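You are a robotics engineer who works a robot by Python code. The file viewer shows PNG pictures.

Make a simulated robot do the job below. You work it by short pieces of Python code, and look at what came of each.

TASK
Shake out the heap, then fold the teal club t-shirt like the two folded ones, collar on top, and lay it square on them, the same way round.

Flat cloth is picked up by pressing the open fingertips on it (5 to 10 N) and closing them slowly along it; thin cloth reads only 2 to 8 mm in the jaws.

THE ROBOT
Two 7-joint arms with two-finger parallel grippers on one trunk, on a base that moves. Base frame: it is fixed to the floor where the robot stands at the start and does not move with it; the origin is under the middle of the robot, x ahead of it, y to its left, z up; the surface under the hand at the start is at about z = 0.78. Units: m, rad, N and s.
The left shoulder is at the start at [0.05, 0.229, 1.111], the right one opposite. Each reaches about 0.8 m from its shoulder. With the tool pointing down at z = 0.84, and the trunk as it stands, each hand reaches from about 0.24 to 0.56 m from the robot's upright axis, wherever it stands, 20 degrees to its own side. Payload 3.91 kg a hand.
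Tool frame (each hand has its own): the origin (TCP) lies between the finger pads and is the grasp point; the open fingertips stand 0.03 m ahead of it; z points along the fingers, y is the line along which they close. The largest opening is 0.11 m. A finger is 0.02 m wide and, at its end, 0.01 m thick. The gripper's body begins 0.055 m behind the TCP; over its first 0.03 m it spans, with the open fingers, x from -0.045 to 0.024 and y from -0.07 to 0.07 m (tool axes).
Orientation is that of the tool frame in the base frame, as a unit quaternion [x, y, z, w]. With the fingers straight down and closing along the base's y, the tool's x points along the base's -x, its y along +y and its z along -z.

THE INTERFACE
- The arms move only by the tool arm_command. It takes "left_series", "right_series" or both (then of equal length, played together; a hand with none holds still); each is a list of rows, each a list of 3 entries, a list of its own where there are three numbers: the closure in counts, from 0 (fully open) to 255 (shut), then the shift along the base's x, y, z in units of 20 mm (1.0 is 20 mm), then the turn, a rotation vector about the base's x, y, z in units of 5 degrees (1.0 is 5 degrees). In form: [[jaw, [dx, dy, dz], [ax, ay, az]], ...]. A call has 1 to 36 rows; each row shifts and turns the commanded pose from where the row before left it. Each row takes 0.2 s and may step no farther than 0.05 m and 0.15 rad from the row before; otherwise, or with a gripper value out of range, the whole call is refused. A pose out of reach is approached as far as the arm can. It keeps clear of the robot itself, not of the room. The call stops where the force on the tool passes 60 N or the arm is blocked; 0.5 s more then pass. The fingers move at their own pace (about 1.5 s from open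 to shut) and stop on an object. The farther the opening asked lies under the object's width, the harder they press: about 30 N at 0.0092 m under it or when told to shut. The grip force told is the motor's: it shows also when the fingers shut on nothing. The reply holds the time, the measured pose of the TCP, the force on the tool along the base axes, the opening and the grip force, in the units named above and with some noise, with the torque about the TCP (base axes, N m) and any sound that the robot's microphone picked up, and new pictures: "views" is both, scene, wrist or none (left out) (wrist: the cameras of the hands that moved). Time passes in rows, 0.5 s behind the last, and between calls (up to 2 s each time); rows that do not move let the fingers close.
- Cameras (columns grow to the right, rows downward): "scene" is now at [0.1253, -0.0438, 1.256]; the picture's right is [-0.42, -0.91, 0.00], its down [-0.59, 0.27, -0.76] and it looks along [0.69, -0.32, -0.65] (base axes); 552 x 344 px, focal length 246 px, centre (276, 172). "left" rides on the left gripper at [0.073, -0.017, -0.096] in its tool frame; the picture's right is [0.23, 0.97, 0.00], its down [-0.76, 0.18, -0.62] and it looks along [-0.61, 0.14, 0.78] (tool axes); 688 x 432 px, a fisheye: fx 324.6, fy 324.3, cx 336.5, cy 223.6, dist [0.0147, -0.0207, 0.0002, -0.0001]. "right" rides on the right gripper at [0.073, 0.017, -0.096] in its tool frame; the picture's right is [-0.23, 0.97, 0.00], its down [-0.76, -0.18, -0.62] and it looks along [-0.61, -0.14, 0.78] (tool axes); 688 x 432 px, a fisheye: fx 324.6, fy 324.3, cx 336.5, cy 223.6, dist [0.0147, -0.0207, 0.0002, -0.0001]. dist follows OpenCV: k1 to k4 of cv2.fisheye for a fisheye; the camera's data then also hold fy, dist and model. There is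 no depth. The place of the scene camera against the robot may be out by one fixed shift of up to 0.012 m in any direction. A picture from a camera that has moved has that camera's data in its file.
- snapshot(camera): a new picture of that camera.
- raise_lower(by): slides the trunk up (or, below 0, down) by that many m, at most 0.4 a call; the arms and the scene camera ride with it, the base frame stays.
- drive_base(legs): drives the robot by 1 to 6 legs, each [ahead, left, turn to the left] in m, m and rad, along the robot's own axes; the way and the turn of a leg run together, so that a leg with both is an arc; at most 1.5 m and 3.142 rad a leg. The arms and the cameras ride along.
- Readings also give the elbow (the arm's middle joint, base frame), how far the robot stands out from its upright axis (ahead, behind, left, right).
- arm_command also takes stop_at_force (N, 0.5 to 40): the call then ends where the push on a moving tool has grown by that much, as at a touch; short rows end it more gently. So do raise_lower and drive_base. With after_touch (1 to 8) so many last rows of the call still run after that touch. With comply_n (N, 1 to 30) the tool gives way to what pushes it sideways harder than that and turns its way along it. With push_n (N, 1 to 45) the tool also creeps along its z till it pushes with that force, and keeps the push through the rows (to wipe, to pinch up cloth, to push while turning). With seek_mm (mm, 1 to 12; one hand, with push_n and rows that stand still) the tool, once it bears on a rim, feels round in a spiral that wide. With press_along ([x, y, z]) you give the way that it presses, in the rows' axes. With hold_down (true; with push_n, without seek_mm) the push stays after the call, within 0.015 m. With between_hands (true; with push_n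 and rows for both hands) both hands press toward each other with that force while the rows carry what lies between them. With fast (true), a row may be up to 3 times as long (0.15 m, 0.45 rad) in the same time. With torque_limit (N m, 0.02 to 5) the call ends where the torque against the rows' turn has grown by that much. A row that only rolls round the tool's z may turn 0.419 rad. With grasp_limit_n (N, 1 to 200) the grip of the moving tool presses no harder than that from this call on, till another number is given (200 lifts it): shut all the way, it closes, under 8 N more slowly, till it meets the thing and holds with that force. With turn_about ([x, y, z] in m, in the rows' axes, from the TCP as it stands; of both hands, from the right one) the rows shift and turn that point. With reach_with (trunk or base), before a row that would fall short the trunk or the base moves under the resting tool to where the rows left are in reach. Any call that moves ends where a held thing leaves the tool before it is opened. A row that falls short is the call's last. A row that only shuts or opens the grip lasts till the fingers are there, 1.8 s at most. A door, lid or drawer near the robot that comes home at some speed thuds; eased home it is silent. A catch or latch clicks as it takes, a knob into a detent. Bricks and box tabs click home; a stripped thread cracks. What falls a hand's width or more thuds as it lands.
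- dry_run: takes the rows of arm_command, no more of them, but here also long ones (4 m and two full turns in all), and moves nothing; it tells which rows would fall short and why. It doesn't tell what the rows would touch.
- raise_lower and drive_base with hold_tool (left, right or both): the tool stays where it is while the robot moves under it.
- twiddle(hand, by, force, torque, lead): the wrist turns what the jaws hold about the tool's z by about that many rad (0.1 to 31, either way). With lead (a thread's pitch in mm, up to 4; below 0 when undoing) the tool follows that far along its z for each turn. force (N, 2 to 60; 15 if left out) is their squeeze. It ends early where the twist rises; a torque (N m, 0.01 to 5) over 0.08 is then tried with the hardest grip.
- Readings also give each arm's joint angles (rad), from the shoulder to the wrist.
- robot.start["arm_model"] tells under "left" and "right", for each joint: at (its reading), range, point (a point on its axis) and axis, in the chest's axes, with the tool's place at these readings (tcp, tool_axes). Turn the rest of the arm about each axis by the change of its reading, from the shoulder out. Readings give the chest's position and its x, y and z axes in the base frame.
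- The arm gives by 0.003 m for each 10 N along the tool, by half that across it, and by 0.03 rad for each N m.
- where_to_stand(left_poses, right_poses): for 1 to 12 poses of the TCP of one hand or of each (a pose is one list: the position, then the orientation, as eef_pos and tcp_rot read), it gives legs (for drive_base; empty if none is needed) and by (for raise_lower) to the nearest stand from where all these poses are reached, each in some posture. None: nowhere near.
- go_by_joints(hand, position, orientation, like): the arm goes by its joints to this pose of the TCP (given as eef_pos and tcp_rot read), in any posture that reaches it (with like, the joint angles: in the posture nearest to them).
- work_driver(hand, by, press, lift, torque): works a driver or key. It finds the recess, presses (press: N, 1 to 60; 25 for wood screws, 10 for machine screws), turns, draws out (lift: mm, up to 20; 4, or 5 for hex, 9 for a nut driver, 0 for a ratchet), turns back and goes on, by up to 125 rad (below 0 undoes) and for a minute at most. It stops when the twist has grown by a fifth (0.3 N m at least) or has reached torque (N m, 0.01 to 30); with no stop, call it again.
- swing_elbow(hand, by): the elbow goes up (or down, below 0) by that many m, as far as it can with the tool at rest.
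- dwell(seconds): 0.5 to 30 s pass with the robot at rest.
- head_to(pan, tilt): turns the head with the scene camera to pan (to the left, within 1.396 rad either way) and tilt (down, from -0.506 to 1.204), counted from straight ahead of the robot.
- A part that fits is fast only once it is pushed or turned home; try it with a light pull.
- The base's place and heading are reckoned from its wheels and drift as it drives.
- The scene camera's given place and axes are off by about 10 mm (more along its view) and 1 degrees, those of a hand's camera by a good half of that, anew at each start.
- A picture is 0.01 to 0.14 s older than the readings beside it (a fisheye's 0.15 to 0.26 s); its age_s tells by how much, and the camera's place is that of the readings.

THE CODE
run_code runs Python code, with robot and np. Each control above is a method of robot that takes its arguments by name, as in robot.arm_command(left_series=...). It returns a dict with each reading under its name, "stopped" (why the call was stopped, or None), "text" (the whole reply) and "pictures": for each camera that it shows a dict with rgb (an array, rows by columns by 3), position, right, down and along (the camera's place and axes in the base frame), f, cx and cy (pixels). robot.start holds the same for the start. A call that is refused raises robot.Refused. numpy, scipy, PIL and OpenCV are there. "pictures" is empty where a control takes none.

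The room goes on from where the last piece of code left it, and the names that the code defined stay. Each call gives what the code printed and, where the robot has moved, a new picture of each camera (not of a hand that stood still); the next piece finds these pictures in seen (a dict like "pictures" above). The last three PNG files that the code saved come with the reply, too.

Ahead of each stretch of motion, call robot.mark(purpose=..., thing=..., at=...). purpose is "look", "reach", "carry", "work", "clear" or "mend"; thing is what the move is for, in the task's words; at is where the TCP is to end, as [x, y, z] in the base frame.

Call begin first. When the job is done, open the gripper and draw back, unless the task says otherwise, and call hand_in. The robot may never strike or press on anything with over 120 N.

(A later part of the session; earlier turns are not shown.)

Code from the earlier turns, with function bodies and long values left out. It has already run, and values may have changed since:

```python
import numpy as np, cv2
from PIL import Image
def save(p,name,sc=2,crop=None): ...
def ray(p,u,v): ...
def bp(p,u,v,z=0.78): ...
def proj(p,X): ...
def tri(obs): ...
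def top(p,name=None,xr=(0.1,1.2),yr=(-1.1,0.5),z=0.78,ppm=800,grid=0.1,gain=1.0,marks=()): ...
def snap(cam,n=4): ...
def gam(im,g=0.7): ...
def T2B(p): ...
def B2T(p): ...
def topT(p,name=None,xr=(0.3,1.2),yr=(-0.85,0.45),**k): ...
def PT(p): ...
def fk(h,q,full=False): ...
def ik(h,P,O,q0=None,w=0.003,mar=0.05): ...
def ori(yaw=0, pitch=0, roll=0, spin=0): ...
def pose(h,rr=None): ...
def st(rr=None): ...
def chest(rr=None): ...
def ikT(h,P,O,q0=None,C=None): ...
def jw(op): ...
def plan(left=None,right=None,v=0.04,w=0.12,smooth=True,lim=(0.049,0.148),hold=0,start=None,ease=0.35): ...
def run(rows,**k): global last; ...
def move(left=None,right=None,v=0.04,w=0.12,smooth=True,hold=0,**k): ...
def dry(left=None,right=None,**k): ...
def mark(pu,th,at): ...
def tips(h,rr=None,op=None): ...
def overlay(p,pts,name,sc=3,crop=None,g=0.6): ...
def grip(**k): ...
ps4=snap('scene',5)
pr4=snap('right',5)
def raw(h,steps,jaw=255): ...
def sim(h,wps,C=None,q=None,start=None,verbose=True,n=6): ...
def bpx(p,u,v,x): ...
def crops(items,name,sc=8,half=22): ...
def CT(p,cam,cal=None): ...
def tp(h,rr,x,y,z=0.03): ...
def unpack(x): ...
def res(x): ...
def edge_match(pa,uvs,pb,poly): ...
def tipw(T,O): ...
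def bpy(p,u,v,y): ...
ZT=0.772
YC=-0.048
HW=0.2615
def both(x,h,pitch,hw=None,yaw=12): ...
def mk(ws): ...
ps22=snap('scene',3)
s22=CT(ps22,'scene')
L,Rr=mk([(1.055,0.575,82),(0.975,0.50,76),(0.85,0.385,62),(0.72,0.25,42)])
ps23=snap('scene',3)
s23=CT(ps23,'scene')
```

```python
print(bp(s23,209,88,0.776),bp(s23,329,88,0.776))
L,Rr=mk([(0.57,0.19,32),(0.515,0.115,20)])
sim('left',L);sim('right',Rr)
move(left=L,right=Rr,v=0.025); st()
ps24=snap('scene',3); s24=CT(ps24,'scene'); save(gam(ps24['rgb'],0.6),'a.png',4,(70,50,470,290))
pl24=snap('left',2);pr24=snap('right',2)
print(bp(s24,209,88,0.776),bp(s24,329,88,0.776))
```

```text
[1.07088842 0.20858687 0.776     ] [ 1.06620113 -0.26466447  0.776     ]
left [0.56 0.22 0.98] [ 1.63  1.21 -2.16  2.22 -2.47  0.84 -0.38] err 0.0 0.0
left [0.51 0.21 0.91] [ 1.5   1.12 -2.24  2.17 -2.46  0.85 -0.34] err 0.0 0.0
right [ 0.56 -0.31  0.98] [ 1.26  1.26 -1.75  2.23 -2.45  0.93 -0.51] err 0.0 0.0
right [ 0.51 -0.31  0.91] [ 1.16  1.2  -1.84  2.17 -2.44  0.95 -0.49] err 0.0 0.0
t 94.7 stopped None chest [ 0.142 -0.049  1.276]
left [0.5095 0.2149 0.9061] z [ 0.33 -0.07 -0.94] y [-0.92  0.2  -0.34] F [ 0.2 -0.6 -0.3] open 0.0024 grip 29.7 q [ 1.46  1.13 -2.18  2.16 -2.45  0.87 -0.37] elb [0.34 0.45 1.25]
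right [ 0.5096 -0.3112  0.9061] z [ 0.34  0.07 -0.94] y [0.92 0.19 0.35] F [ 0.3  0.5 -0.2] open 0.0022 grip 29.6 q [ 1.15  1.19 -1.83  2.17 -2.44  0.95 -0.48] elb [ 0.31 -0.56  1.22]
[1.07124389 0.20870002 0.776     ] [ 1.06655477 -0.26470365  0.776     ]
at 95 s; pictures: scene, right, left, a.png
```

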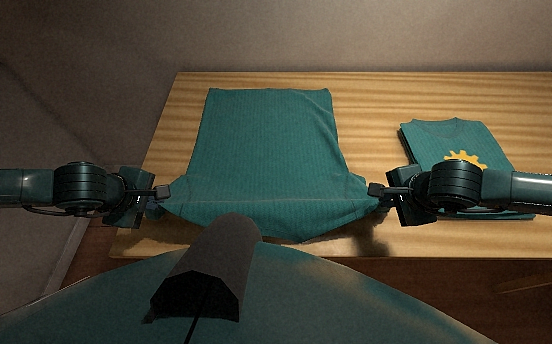

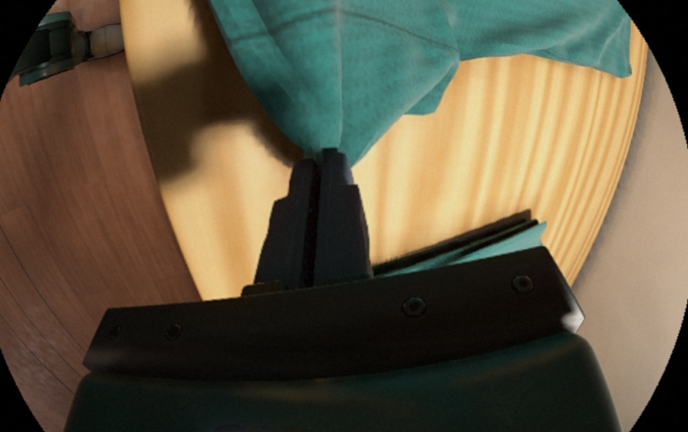

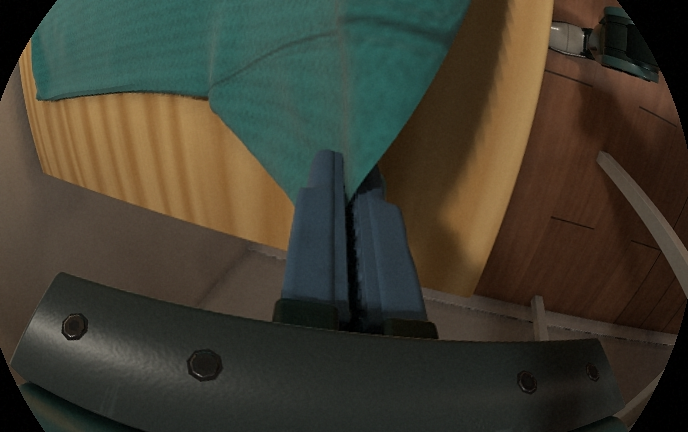

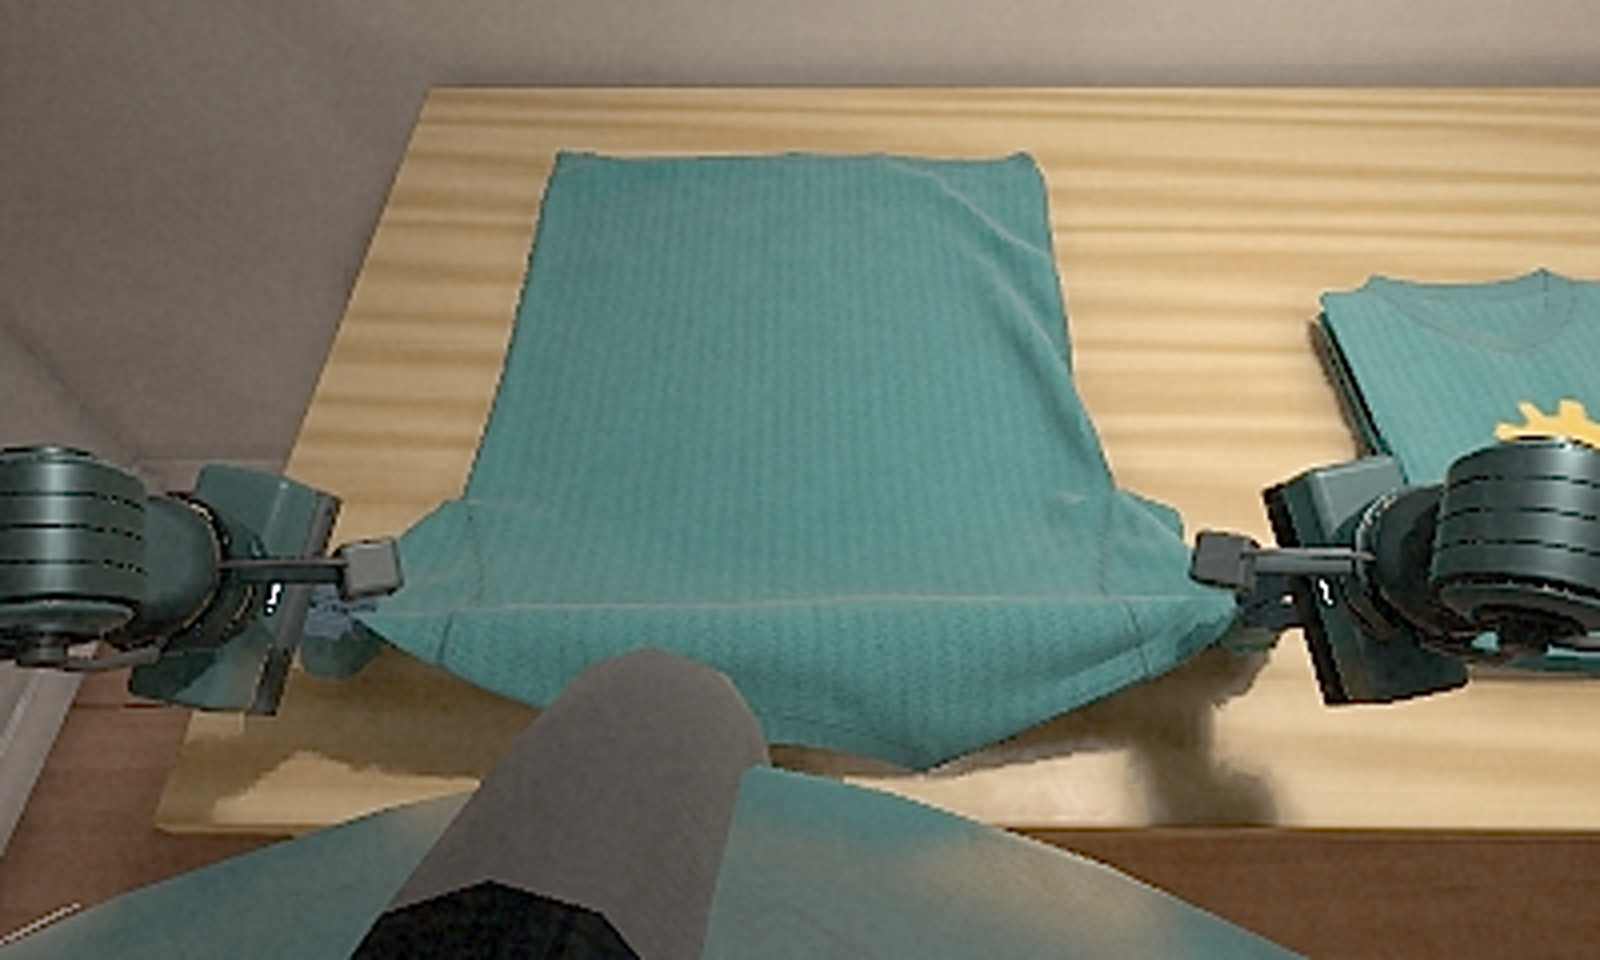

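```python
L,Rr=mk([(0.505,0.065,20,0.242),(0.50,0.025,20,0.235),(0.495,0.018,20,0.258)])
move(left=L,right=Rr,v=0.02); st()
ps25=snap('scene',3); s25=CT(ps25,'scene'); save(gam(ps25['rgb'],0.6),'a.png',4,(70,50,470,290))
```

```text
t 97.0 stopped None chest [ 0.141 -0.049  1.276]
left [0.4884 0.2102 0.8108] z [ 0.34 -0.08 -0.94] y [-0.92  0.19 -0.35] F [ 0.3 -1.5  4.8] open 0.0024 grip 30.1 q [ 1.11  1.02 -2.09  1.96 -2.74  0.76 -0.2 ] elb [0.34 0.44 1.19]
right [ 0.4888 -0.3059  0.812 ] z [ 0.34  0.08 -0.94] y [0.92 0.2  0.35] F [0.3 2.3 8.2] open 0.0022 grip 29.8 q [ 0.92  1.06 -1.86  1.97 -2.71  0.8  -0.33] elb [ 0.32 -0.54  1.17]
at 97 s; pictures: scene, right, left, a.png
```

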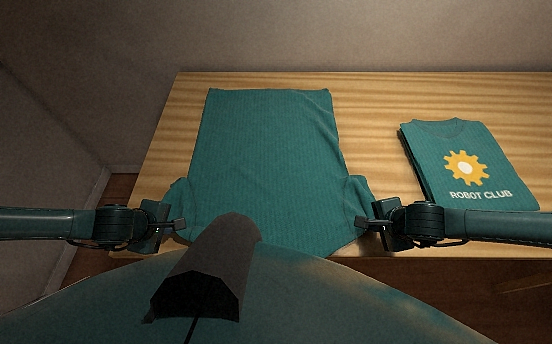

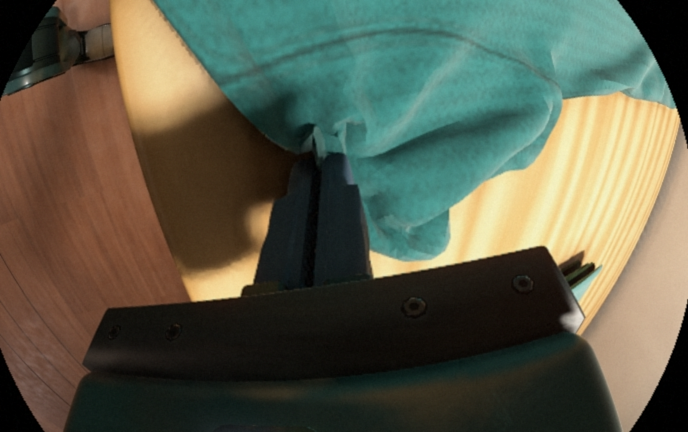

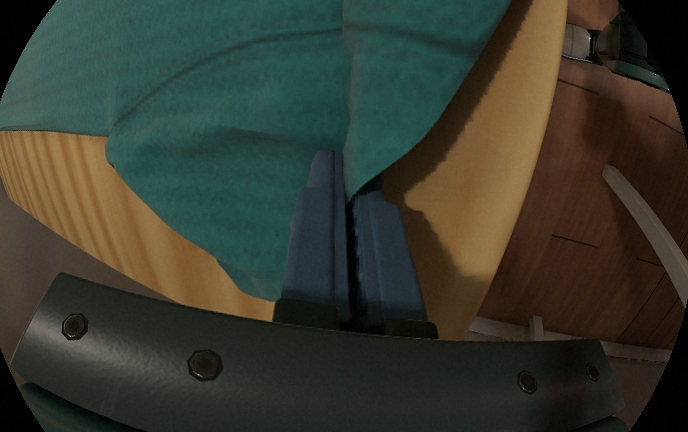

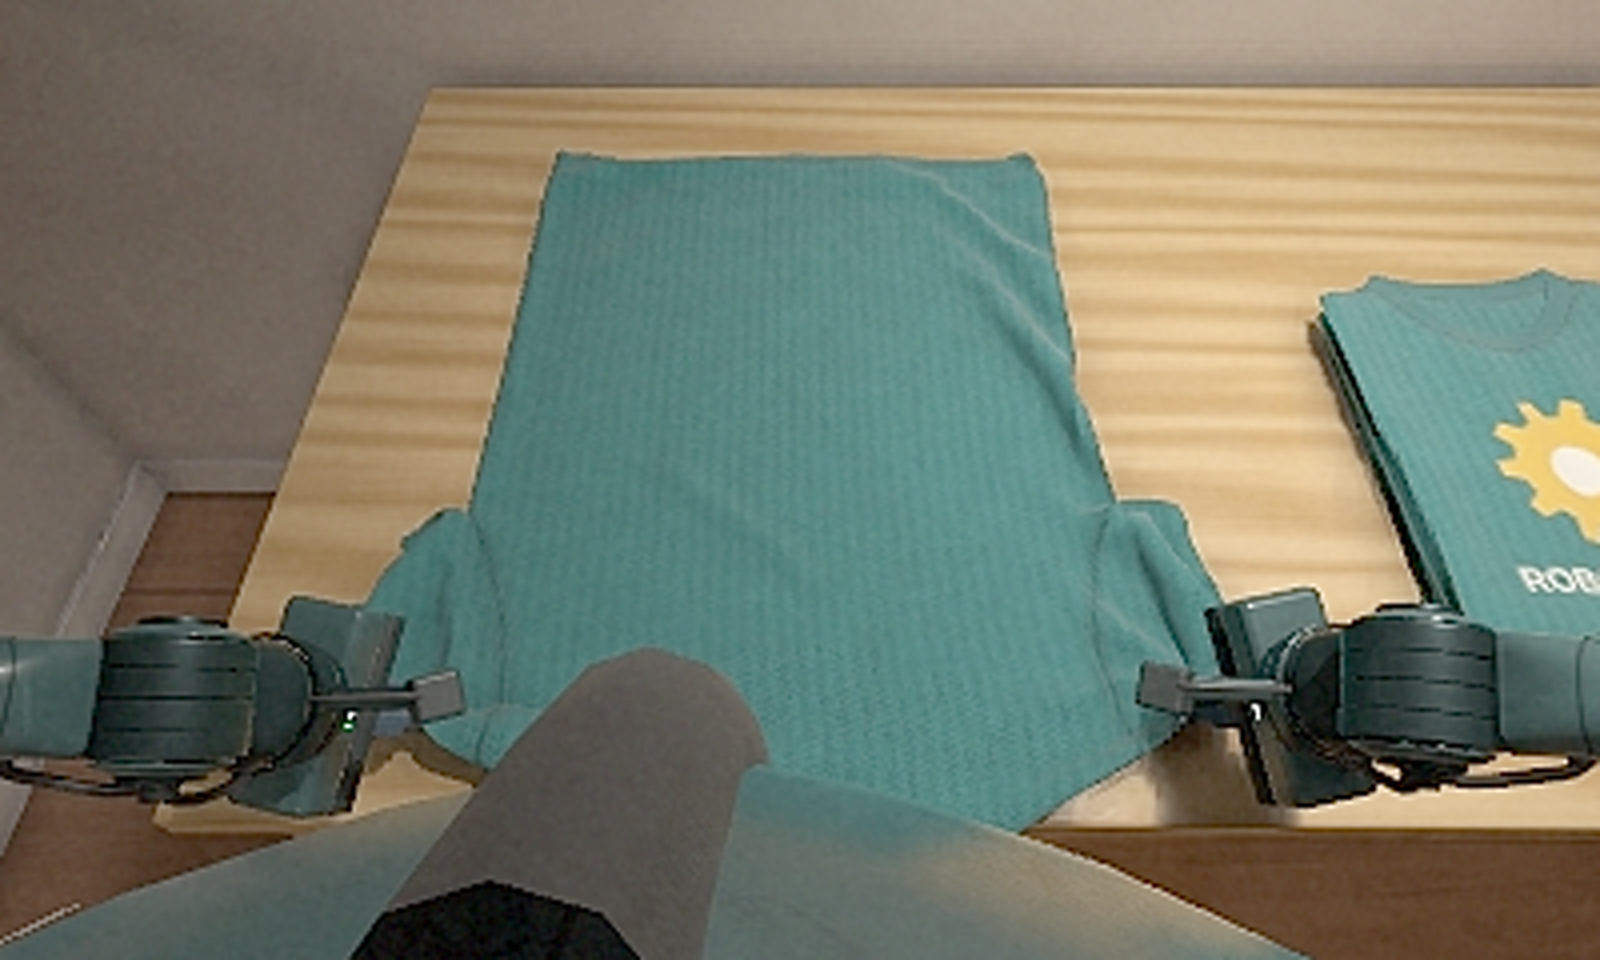

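```python
PL,OL=pose('left');PR,OR=pose('right')
mark('clear','the t-shirt',PL+[0,0.03,0.2])
j=jw(0.035)
move(left=[(PL+[0,0,0.005],OL,j)],right=[(PR+[0,0,0.006],OR,j)],hold=2)
move(left=[(PL+[-0.01,0.005,0.06],OL,j),([0.50,0.27,1.02],ori(yaw=-12,pitch=15,spin=110),j)],right=[(PR+[-0.01,-0.005,0.06],OR,j),([0.50,-0.37,1.02],ori(yaw=12,pitch=15,spin=-110),j)]); st()
ps26=snap('scene',5); s26=CT(ps26,'scene'); pl26=snap('left',3); pr26=snap('right',3)
top(s26,'a.png',xr=(0.35,1.2),yr=(-0.8,0.4),z=0.78,ppm=1200,grid=0.1,gain=1.3)
```

```text
t 100.6 stopped None chest [ 0.142 -0.049  1.276]
left [0.4976 0.2705 1.0175] z [ 0.25 -0.05 -0.97] y [-0.96 -0.15 -0.24] F [ 0.1 -0.3 -0.1] open 0.0345 grip 0.0 q [ 1.61  1.46 -1.9   2.29 -1.93  1.14 -0.53] elb [0.24 0.49 1.27]
right [ 0.4977 -0.37    1.0173] z [ 0.25  0.06 -0.97] y [ 0.96 -0.15  0.24] F [-0.2 -0.1  0. ] open 0.0352 grip 0.1 q [ 1.33  1.48 -1.61  2.29 -1.94  1.17 -0.55] elb [ 0.24 -0.58  1.26]
at 101 s; pictures: scene, right, left, a.png
```

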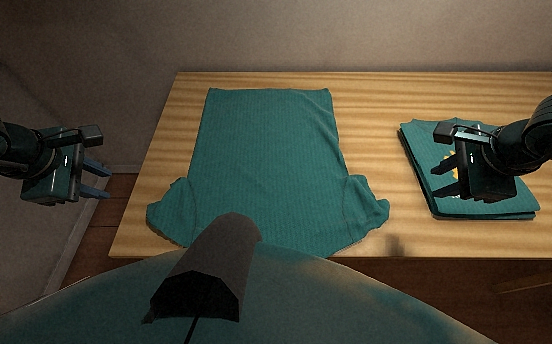

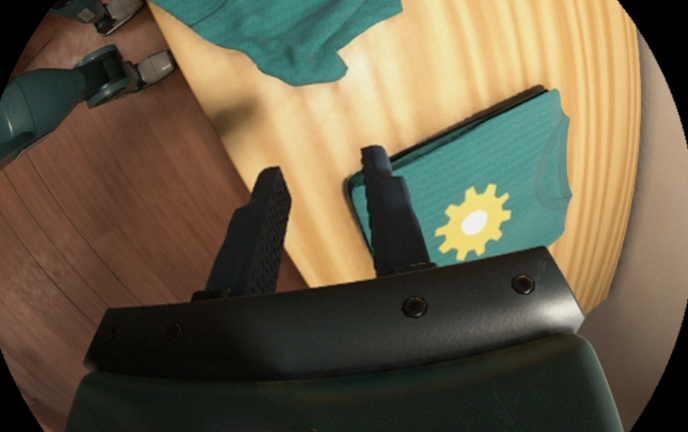

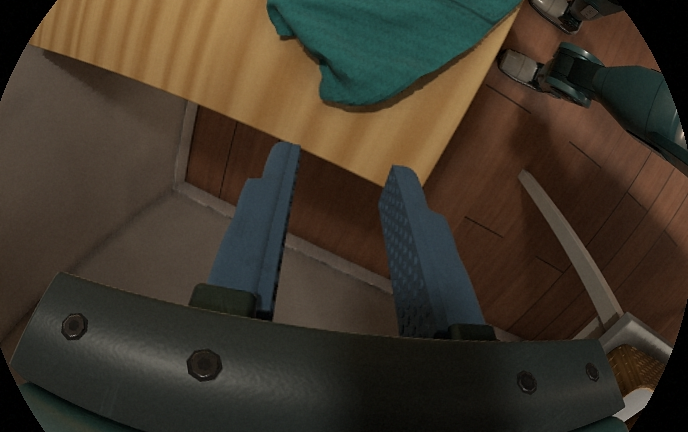

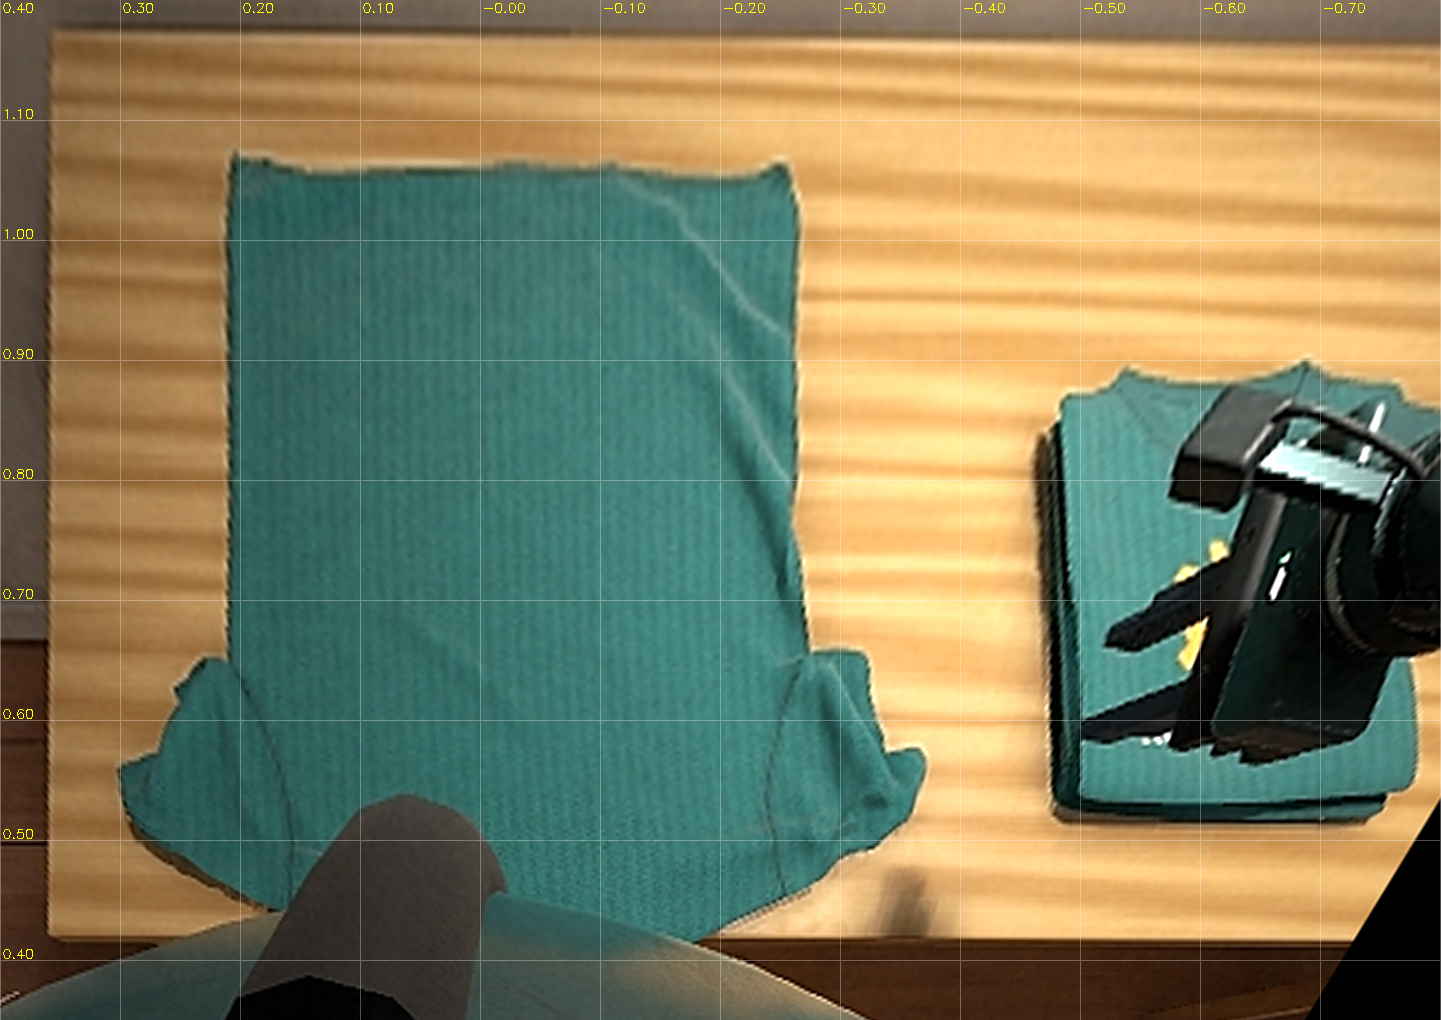

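```python
l26=CT(pl26,'left'); a26=CT(pr26,'right')
A=top(l26,None,xr=(0.4,0.72),yr=(0.1,0.36),z=0.782,ppm=2500,grid=0.05,gain=1.9)
B=top(a26,None,xr=(0.4,0.72),yr=(-0.43,-0.17),z=0.782,ppm=2500,grid=0.05,gain=1.0)
Image.fromarray(np.hstack([A,B])).save('a.png')
A=top(s26,None,xr=(0.4,0.72),yr=(0.1,0.36),z=0.782,ppm=2500,grid=0.05,gain=1.9)
B=top(s26,None,xr=(0.4,0.72),yr=(-0.43,-0.17),z=0.782,ppm=2500,grid=0.05,gain=1.6)
Image.fromarray(np.hstack([A,B])).save('b.png')
A=top(CT(pr4,'right'),None,xr=(0.48,0.9),yr=(-0.79,-0.43),z=0.806,ppm=2000,grid=0.05)
B=top(CT(ps4,'scene'),None,xr=(0.48,0.9),yr=(-0.79,-0.43),z=0.806,ppm=2000,grid=0.05,gain=1.5)
Image.fromarray(np.hstack([A,B])).save('c.png')
```

```text
at 101 s; pictures: a.png, b.png, c.png
```

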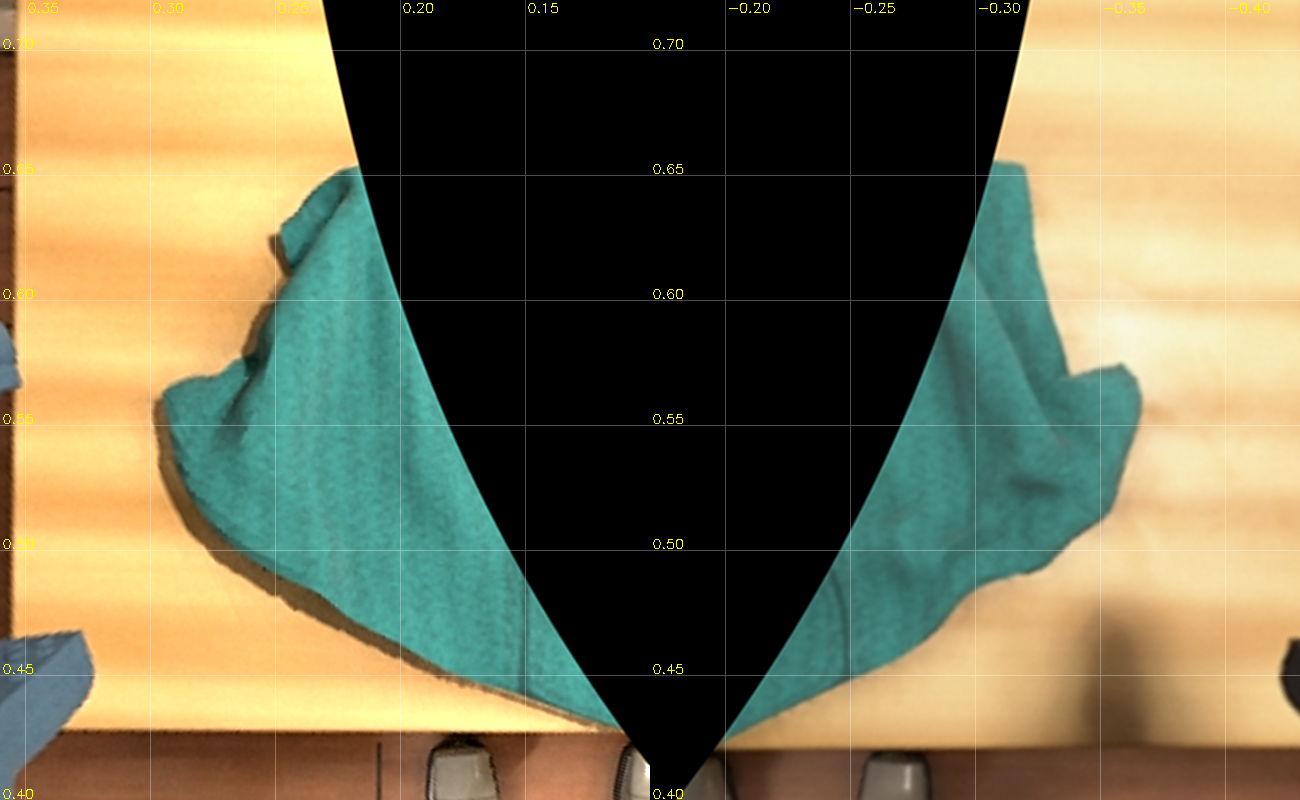

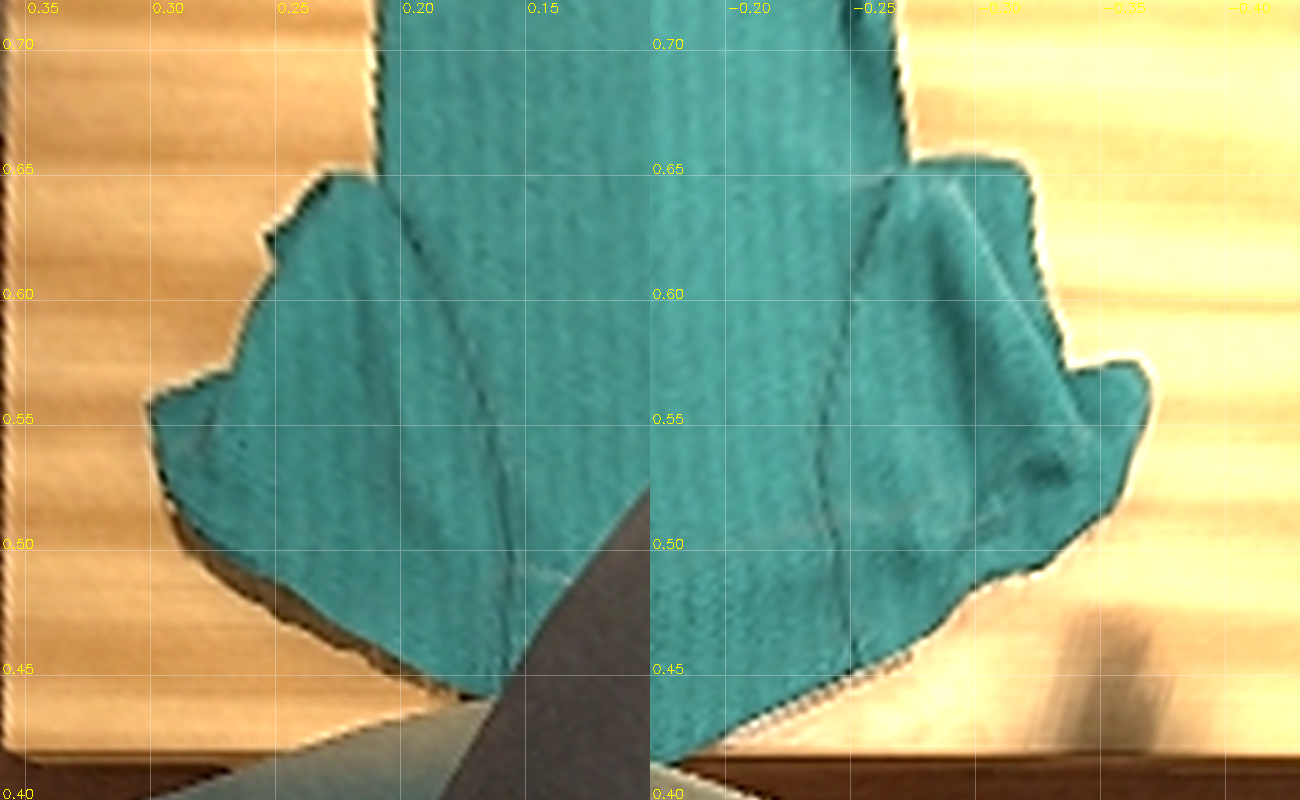

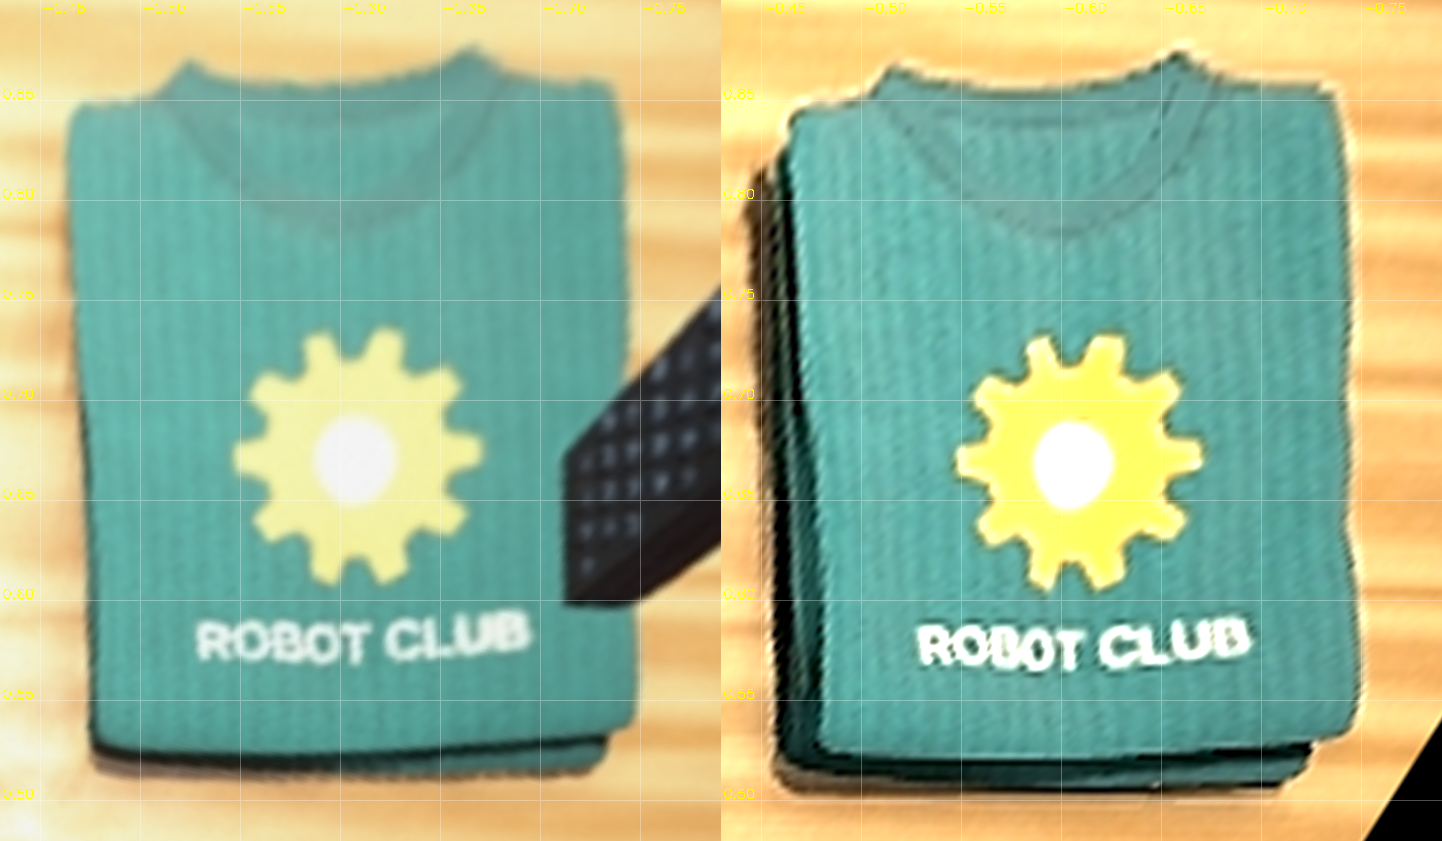

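```python
OdL=ori(spin=180); OdR=ori(spin=-180)
def tipp(T,O): return np.array(T,float)-0.03*O[:,2]
j=jw(0.04)
L=[([0.53,0.268,0.90],ori(spin=165),j),(tipp([0.537,0.265,0.805],OdL),OdL,j)]
Rr=[([0.53,-0.345,0.90],ori(spin=-165),j),(tipp([0.54,-0.333,0.805],OdR),OdR,j)]
sim('left',[w[:2] for w in L]+[([0.54,0.1,0.95],OdL),([0.54,-0.05,0.83],OdL)]); sim('right',[w[:2] for w in Rr]+[([0.54,-0.17,0.95],OdR),([0.54,-0.0,0.83],OdR)])
mark('reach',"the t-shirt's sleeves",L[-1][0])
move(left=L,right=Rr); st()
pl27=snap('left',2); pr27=snap('right',2)
def foot(h,z=0.781):
    t=tips(h); t[:,2]=z; return t
A=overlay(CT(pl27,'left'),foot('left'),None,2.5,(190,20,490,300)); B=overlay(CT(pr27,'right'),foot('right'),None,2.5,(190,20,490,300),0.9)
Image.fromarray(np.hstack([A,B])).save('a.png')
```

```text
left [0.53 0.27 0.9 ] [ 1.35  1.11 -1.92  1.86 -1.85  1.08  0.58] err 0.0 0.0
left [0.54 0.26 0.84] [ 1.21  0.99 -1.93  1.69 -1.9   0.95  0.83] err 0.0 0.0
left [0.54 0.1  0.95] [ 1.4   0.71 -1.81  1.92 -1.82  1.29  1.26] err 0.0 0.0
left [ 0.54 -0.05  0.83] [ 1.15  0.17 -1.86  1.41 -1.96  1.17  1.38] err 0.0 0.0
right [ 0.53 -0.34  0.9 ] [ 1.13  1.1  -1.65  1.88 -1.93  1.2   0.61] err 0.0 0.0
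right [ 0.54 -0.33  0.84] [ 1.01  0.96 -1.66  1.7  -2.    1.09  0.86] err 0.0 0.0
right [ 0.54 -0.17  0.95] [ 1.2   0.65 -1.57  1.9  -1.93  1.45  1.27] err 0.0 0.0
right [ 0.54 -0.    0.83] [ 1.01  0.06 -1.67  1.28 -2.09  1.3   1.33] err 0.0 0.0
t 104.2 stopped None chest [ 0.142 -0.049  1.276]
left [0.5373 0.2648 0.8351] z [ 0.    0.01 -1.  ] y [ 0.   -1.   -0.01] F [-0.   0.1  0.1] open 0.0405 grip 0.1 q [ 1.24  0.98 -1.97  1.69 -1.9   0.94  0.86] elb [0.36 0.43 1.21]
right [ 0.5394 -0.3332  0.8352] z [-0. -0. -1.] y [-0. -1.  0.] F [ 0.  -0.1  0.1] open 0.0403 grip 0.1 q [ 1.06  0.96 -1.72  1.7  -1.98  1.07  0.88] elb [ 0.36 -0.52  1.18]
at 104 s; pictures: scene, right, left, a.png
```

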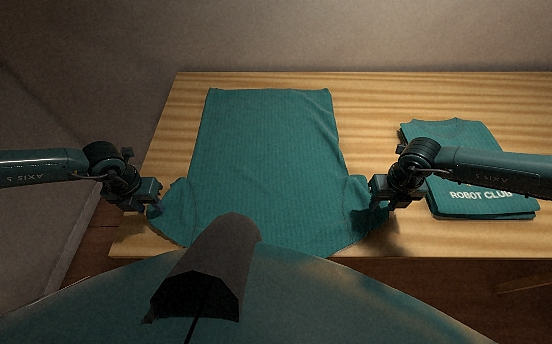

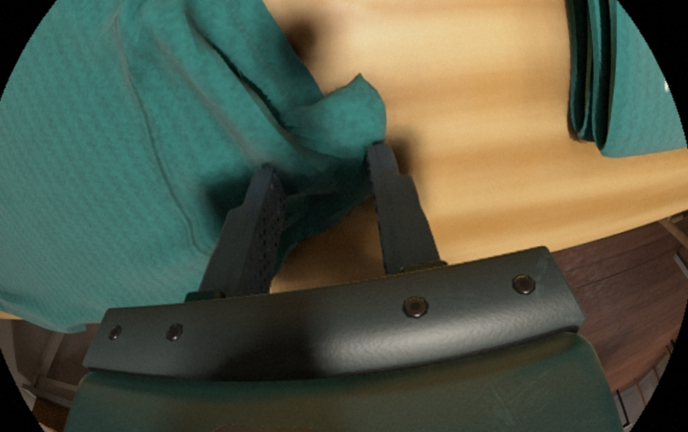

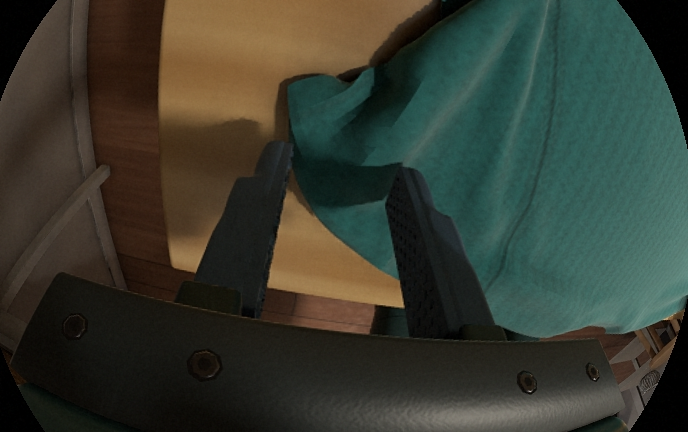

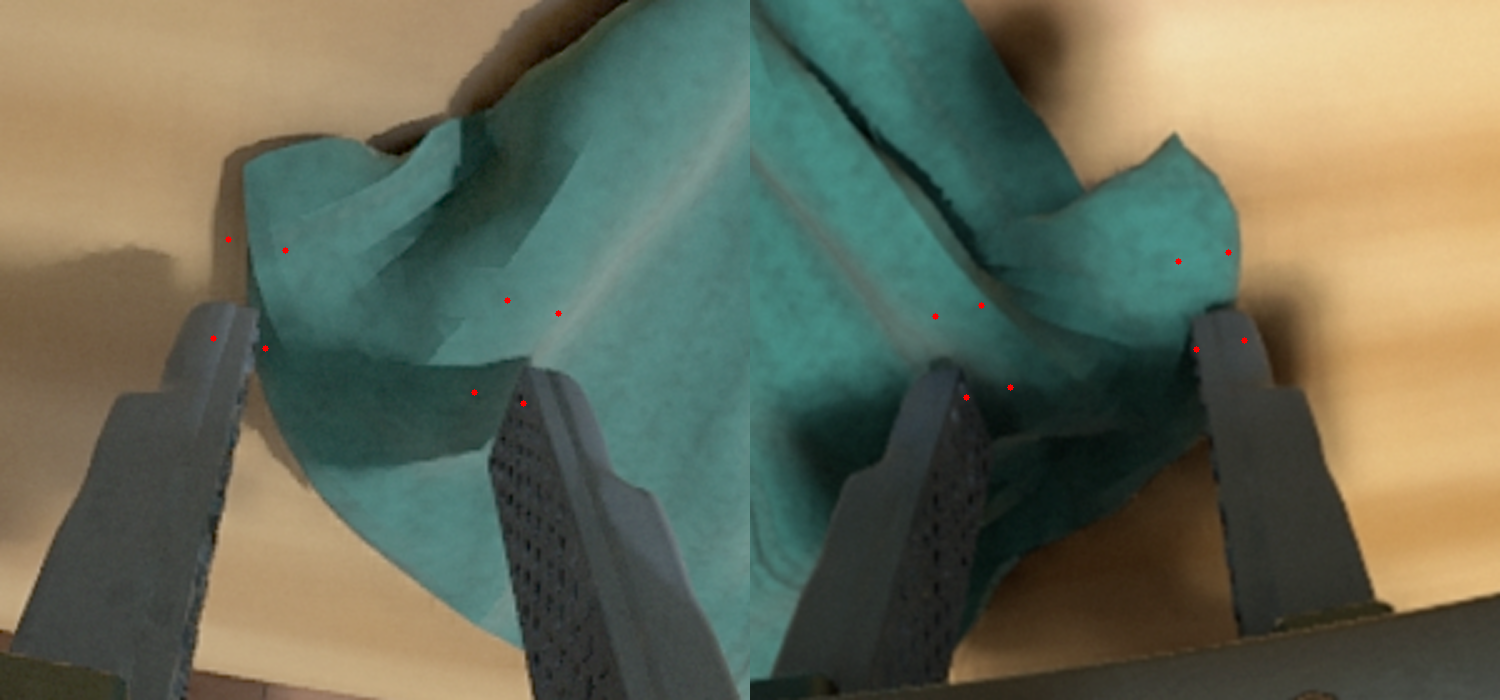

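```python
def still(n,j): return [[j,[0,0,0],[0,0,0]]]*n
def closing(op0,step=0.007):
    ops=list(np.arange(op0-step,0.008,-step)); return [[jw(o),[0,0,0],[0,0,0]] for o in ops]+[[255,[0,0,0],[0,0,0]]]*2
move(left=[(tipp([0.539,0.262,0.784],OdL),OdL)],right=[(tipp([0.541,-0.333,0.784],OdR),OdR)],v=0.01); st()
run({'left_series':still(4,j),'right_series':still(4,j)},push_n=6); st()
run({'left_series':closing(0.04),'right_series':closing(0.04)},push_n=6); st()
```

```text
t 105.3 stopped None chest [ 0.142 -0.049  1.276]
left [0.5388 0.2622 0.8139] z [ 0. -0. -1.] y [-0. -1.  0.] F [0.3 0.3 0.1] open 0.0405 grip 0.1 q [ 1.2   0.94 -1.97  1.62 -1.9   0.89  0.83] elb [0.37 0.42 1.2 ]
right [ 0.5413 -0.3327  0.8145] z [-0. -0. -1.] y [-0. -1.  0.] F [ 0.1 -0.1  0.7] open 0.0403 grip 0.0 q [ 1.02  0.92 -1.73  1.64 -1.99  1.03  0.87] elb [ 0.37 -0.51  1.17]
t 106.4 stopped None chest [ 0.141 -0.049  1.276]
left [0.5389 0.2622 0.8112] z [ 0.   -0.01 -1.  ] y [-0.   -1.    0.01] F [-0.9  0.5  6.5] open 0.0405 grip 0.1 q [ 1.19  0.94 -1.97  1.61 -1.9   0.88  0.83] elb [0.37 0.42 1.2 ]
right [ 0.5416 -0.3326  0.8119] z [ 0. -0. -1.] y [-0. -1.  0.] F [-0.2 -0.5  4.6] open 0.0403 grip 0.0 q [ 1.02  0.92 -1.73  1.63 -2.    1.02  0.87] elb [ 0.37 -0.51  1.17]
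t 109.6 stopped None chest [ 0.141 -0.049  1.276]
left [0.5393 0.2612 0.8113] z [ 0. -0. -1.] y [-0. -1.  0.] F [-0.9 -0.8  6.9] open 0.0046 grip 29.7 q [ 1.19  0.94 -1.97  1.61 -1.9   0.89  0.83] elb [0.37 0.42 1.19]
right [ 0.5414 -0.3327  0.8123] z [ 0. -0. -1.] y [ 0. -1.  0.] F [0.6 0.9 3.8] open 0.0044 grip 29.9 q [ 1.02  0.92 -1.73  1.64 -2.    1.02  0.87] elb [ 0.36 -0.51  1.17]
at 110 s; pictures: scene, right, left
```

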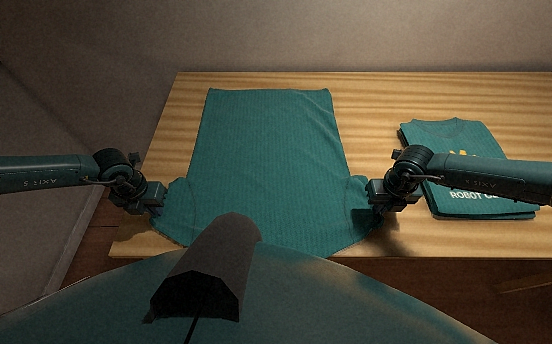

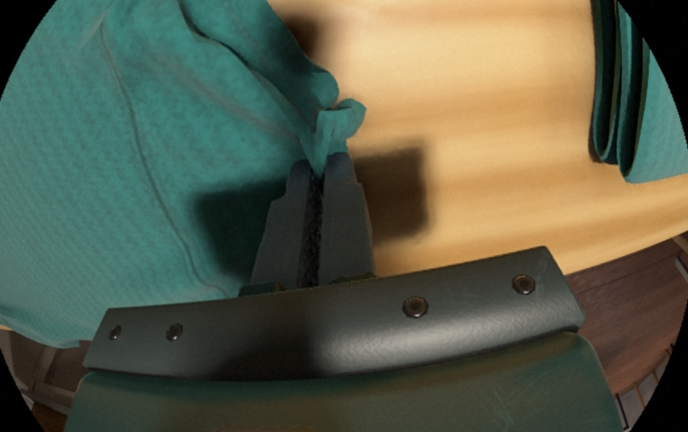

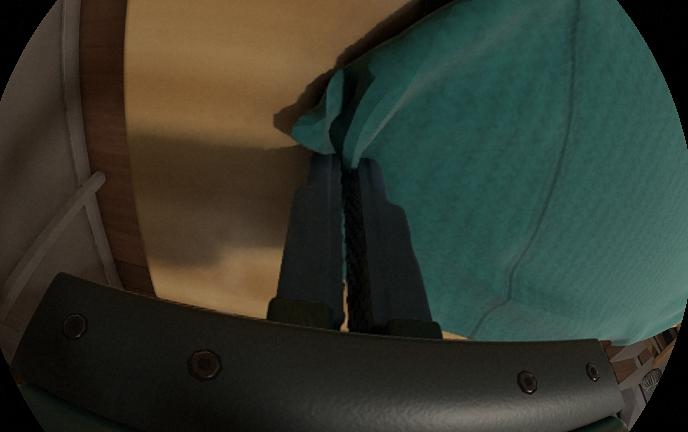

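```python
ZT=0.78
def arc(x,y0,yf,y1,O,hk=0.87,hend=0.018):
    r=abs(y0-yf); s=np.sign(y0-yf); r1=abs(y1-yf)
    pts=[(yf+s*r*0.90,0.25*r),(yf+s*r*0.62,0.62*r*hk/0.87),(yf,hk*r),(yf-s*r1*0.62,0.62*r*hk/0.87),(yf-s*r1*0.93,0.28*r),(y1,hend)]
    return [(tipp([x,y,ZT+h],O),O) for y,h in pts]
L=arc(0.54,0.261,0.10,-0.048,OdL)
mark('work','fold the left sleeve in',L[-1][0])
move(left=L,v=0.028); st()
ps28=snap('scene',3); s28=CT(ps28,'scene'); pl28=snap('left',2); l28=CT(pl28,'left')
top(s28,'a.png',xr=(0.35,1.15),yr=(-0.45,0.35),z=0.785,ppm=1300,grid=0.1,gain=1.4)
top(l28,'b.png',xr=(0.35,0.75),yr=(-0.25,0.25),z=0.785,ppm=2000,grid=0.05,gain=1.8)
```

```text
t 113.2 stopped None chest [ 0.142 -0.049  1.275]
left [ 0.5399 -0.0471  0.8251] z [-0.  0. -1.] y [-0.01 -1.   -0.  ] F [0.4 0.4 0.2] open 0.0046 grip 30.0 q [ 1.15  0.17 -1.88  1.4  -1.94  1.15  1.37] elb [0.47 0.21 1.14]
right [ 0.5414 -0.3325  0.8122] z [ 0. -0. -1.] y [ 0. -1.  0.] F [0.3 0.5 4.9] open 0.0044 grip 30.0 q [ 1.02  0.92 -1.73  1.64 -2.    1.02  0.87] elb [ 0.36 -0.51  1.17]
at 113 s; pictures: scene, left, a.png, b.png
```

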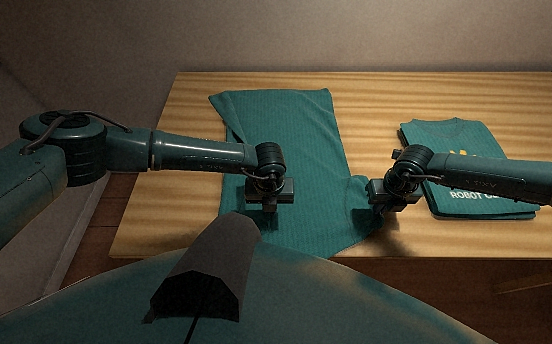

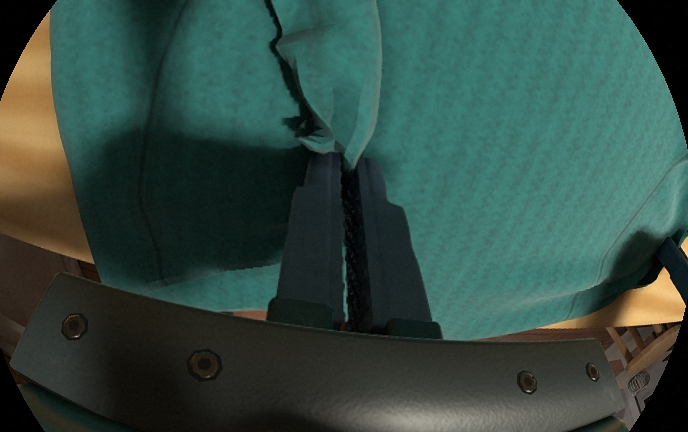

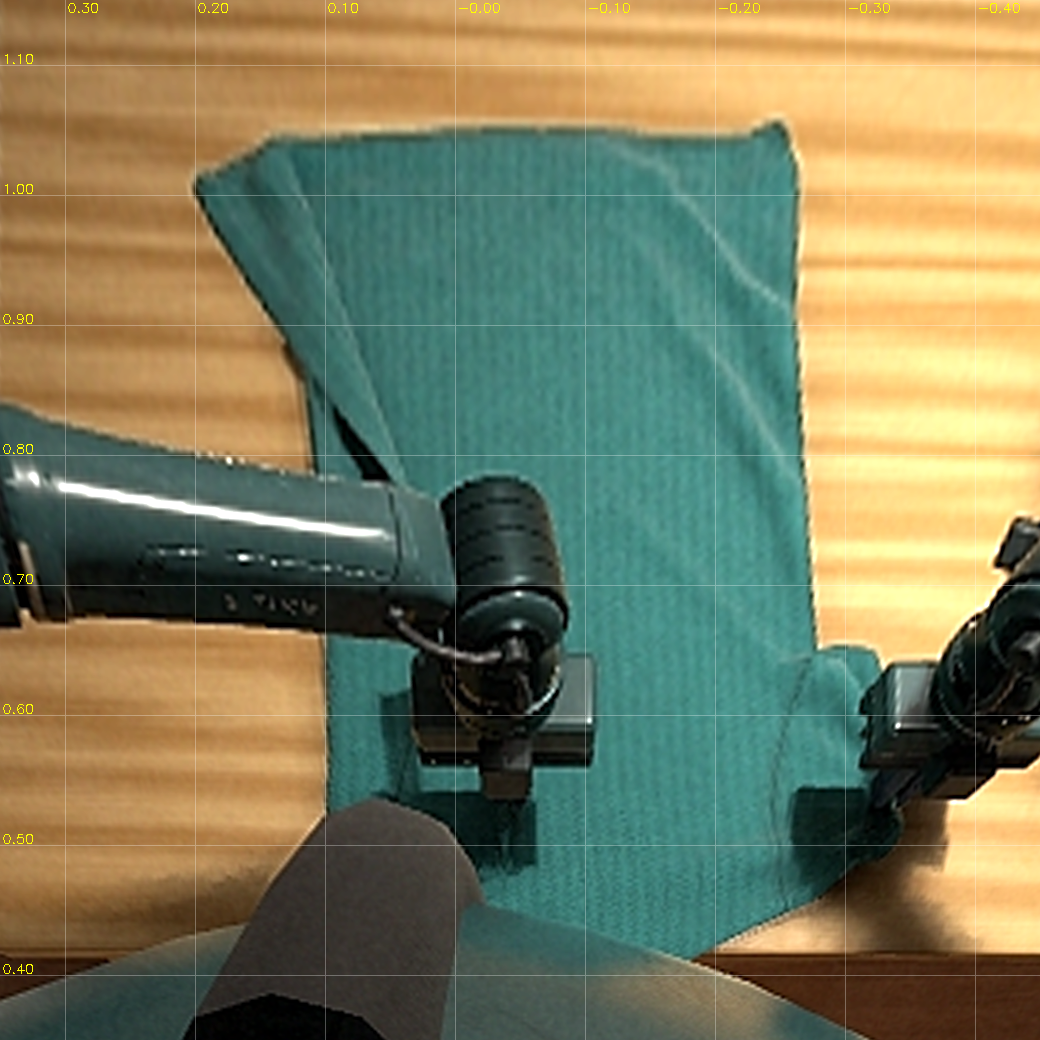

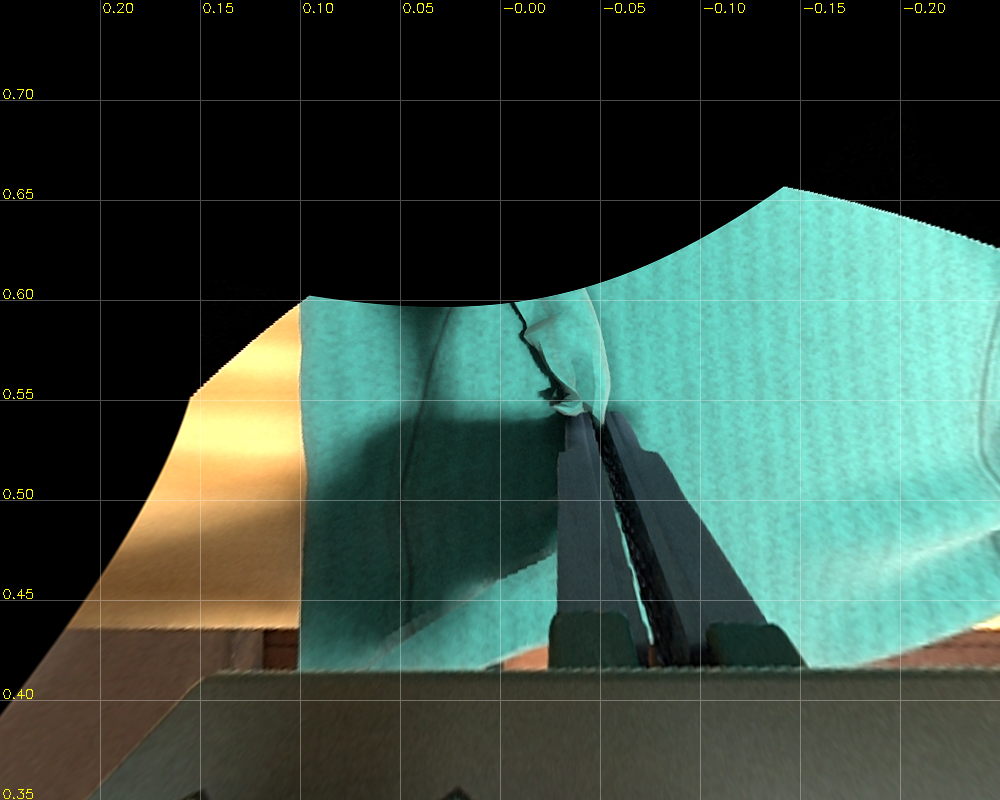

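```python
PL,OL=pose('left'); j=jw(0.024)
mark('clear','the left sleeve',[0.62,0.2,1.0])
move(left=[(PL+[0,0,0.003],OL,j)],hold=1)
move(left=[(PL+[0,-0.004,0.045],OL,j),([0.58,0.06,0.96],ori(spin=180,pitch=8),j)])
Rr=arc(0.541,-0.333,-0.176,-0.024,OdR,hend=0.024)
L=[([0.58+0.012*(i+1),0.06+0.035*(i+1),0.96+0.018*(i+1)],ori(spin=180,pitch=8+5*(i+1)),jw(0.04)) for i in range(6)]
mark('work','fold the right sleeve in',Rr[-1][0])
move(left=L,right=Rr,v=0.028); st()
ps29=snap('scene',3); s29=CT(ps29,'scene'); pr29=snap('right',2); a29=CT(pr29,'right')
top(s29,'a.png',xr=(0.35,1.15),yr=(-0.45,0.35),z=0.785,ppm=1300,grid=0.1,gain=1.4)
top(a29,'b.png',xr=(0.35,0.75),yr=(-0.3,0.2),z=0.785,ppm=2000,grid=0.05,gain=1.3)
```

```text
t 119.6 stopped None chest [ 0.142 -0.049  1.276]
left [0.6526 0.2699 1.0683] z [ 0.61  0.   -0.79] y [ 0. -1. -0.] F [-0.6 -0.3 -0.2] open 0.0396 grip 0.0 q [ 1.61  1.22 -1.81  2.01 -2.21  0.97  1.02] elb [0.32 0.47 1.28]
right [ 0.5412 -0.0248  0.8319] z [-0.  0. -1.] y [ 0. -1. -0.] F [ 0.1 -0.3  1.2] open 0.0044 grip 30.5 q [ 1.03  0.13 -1.7   1.35 -2.06  1.28  1.33] elb [ 0.46 -0.3   1.11]
at 120 s; pictures: scene, right, left, a.png, b.png
```

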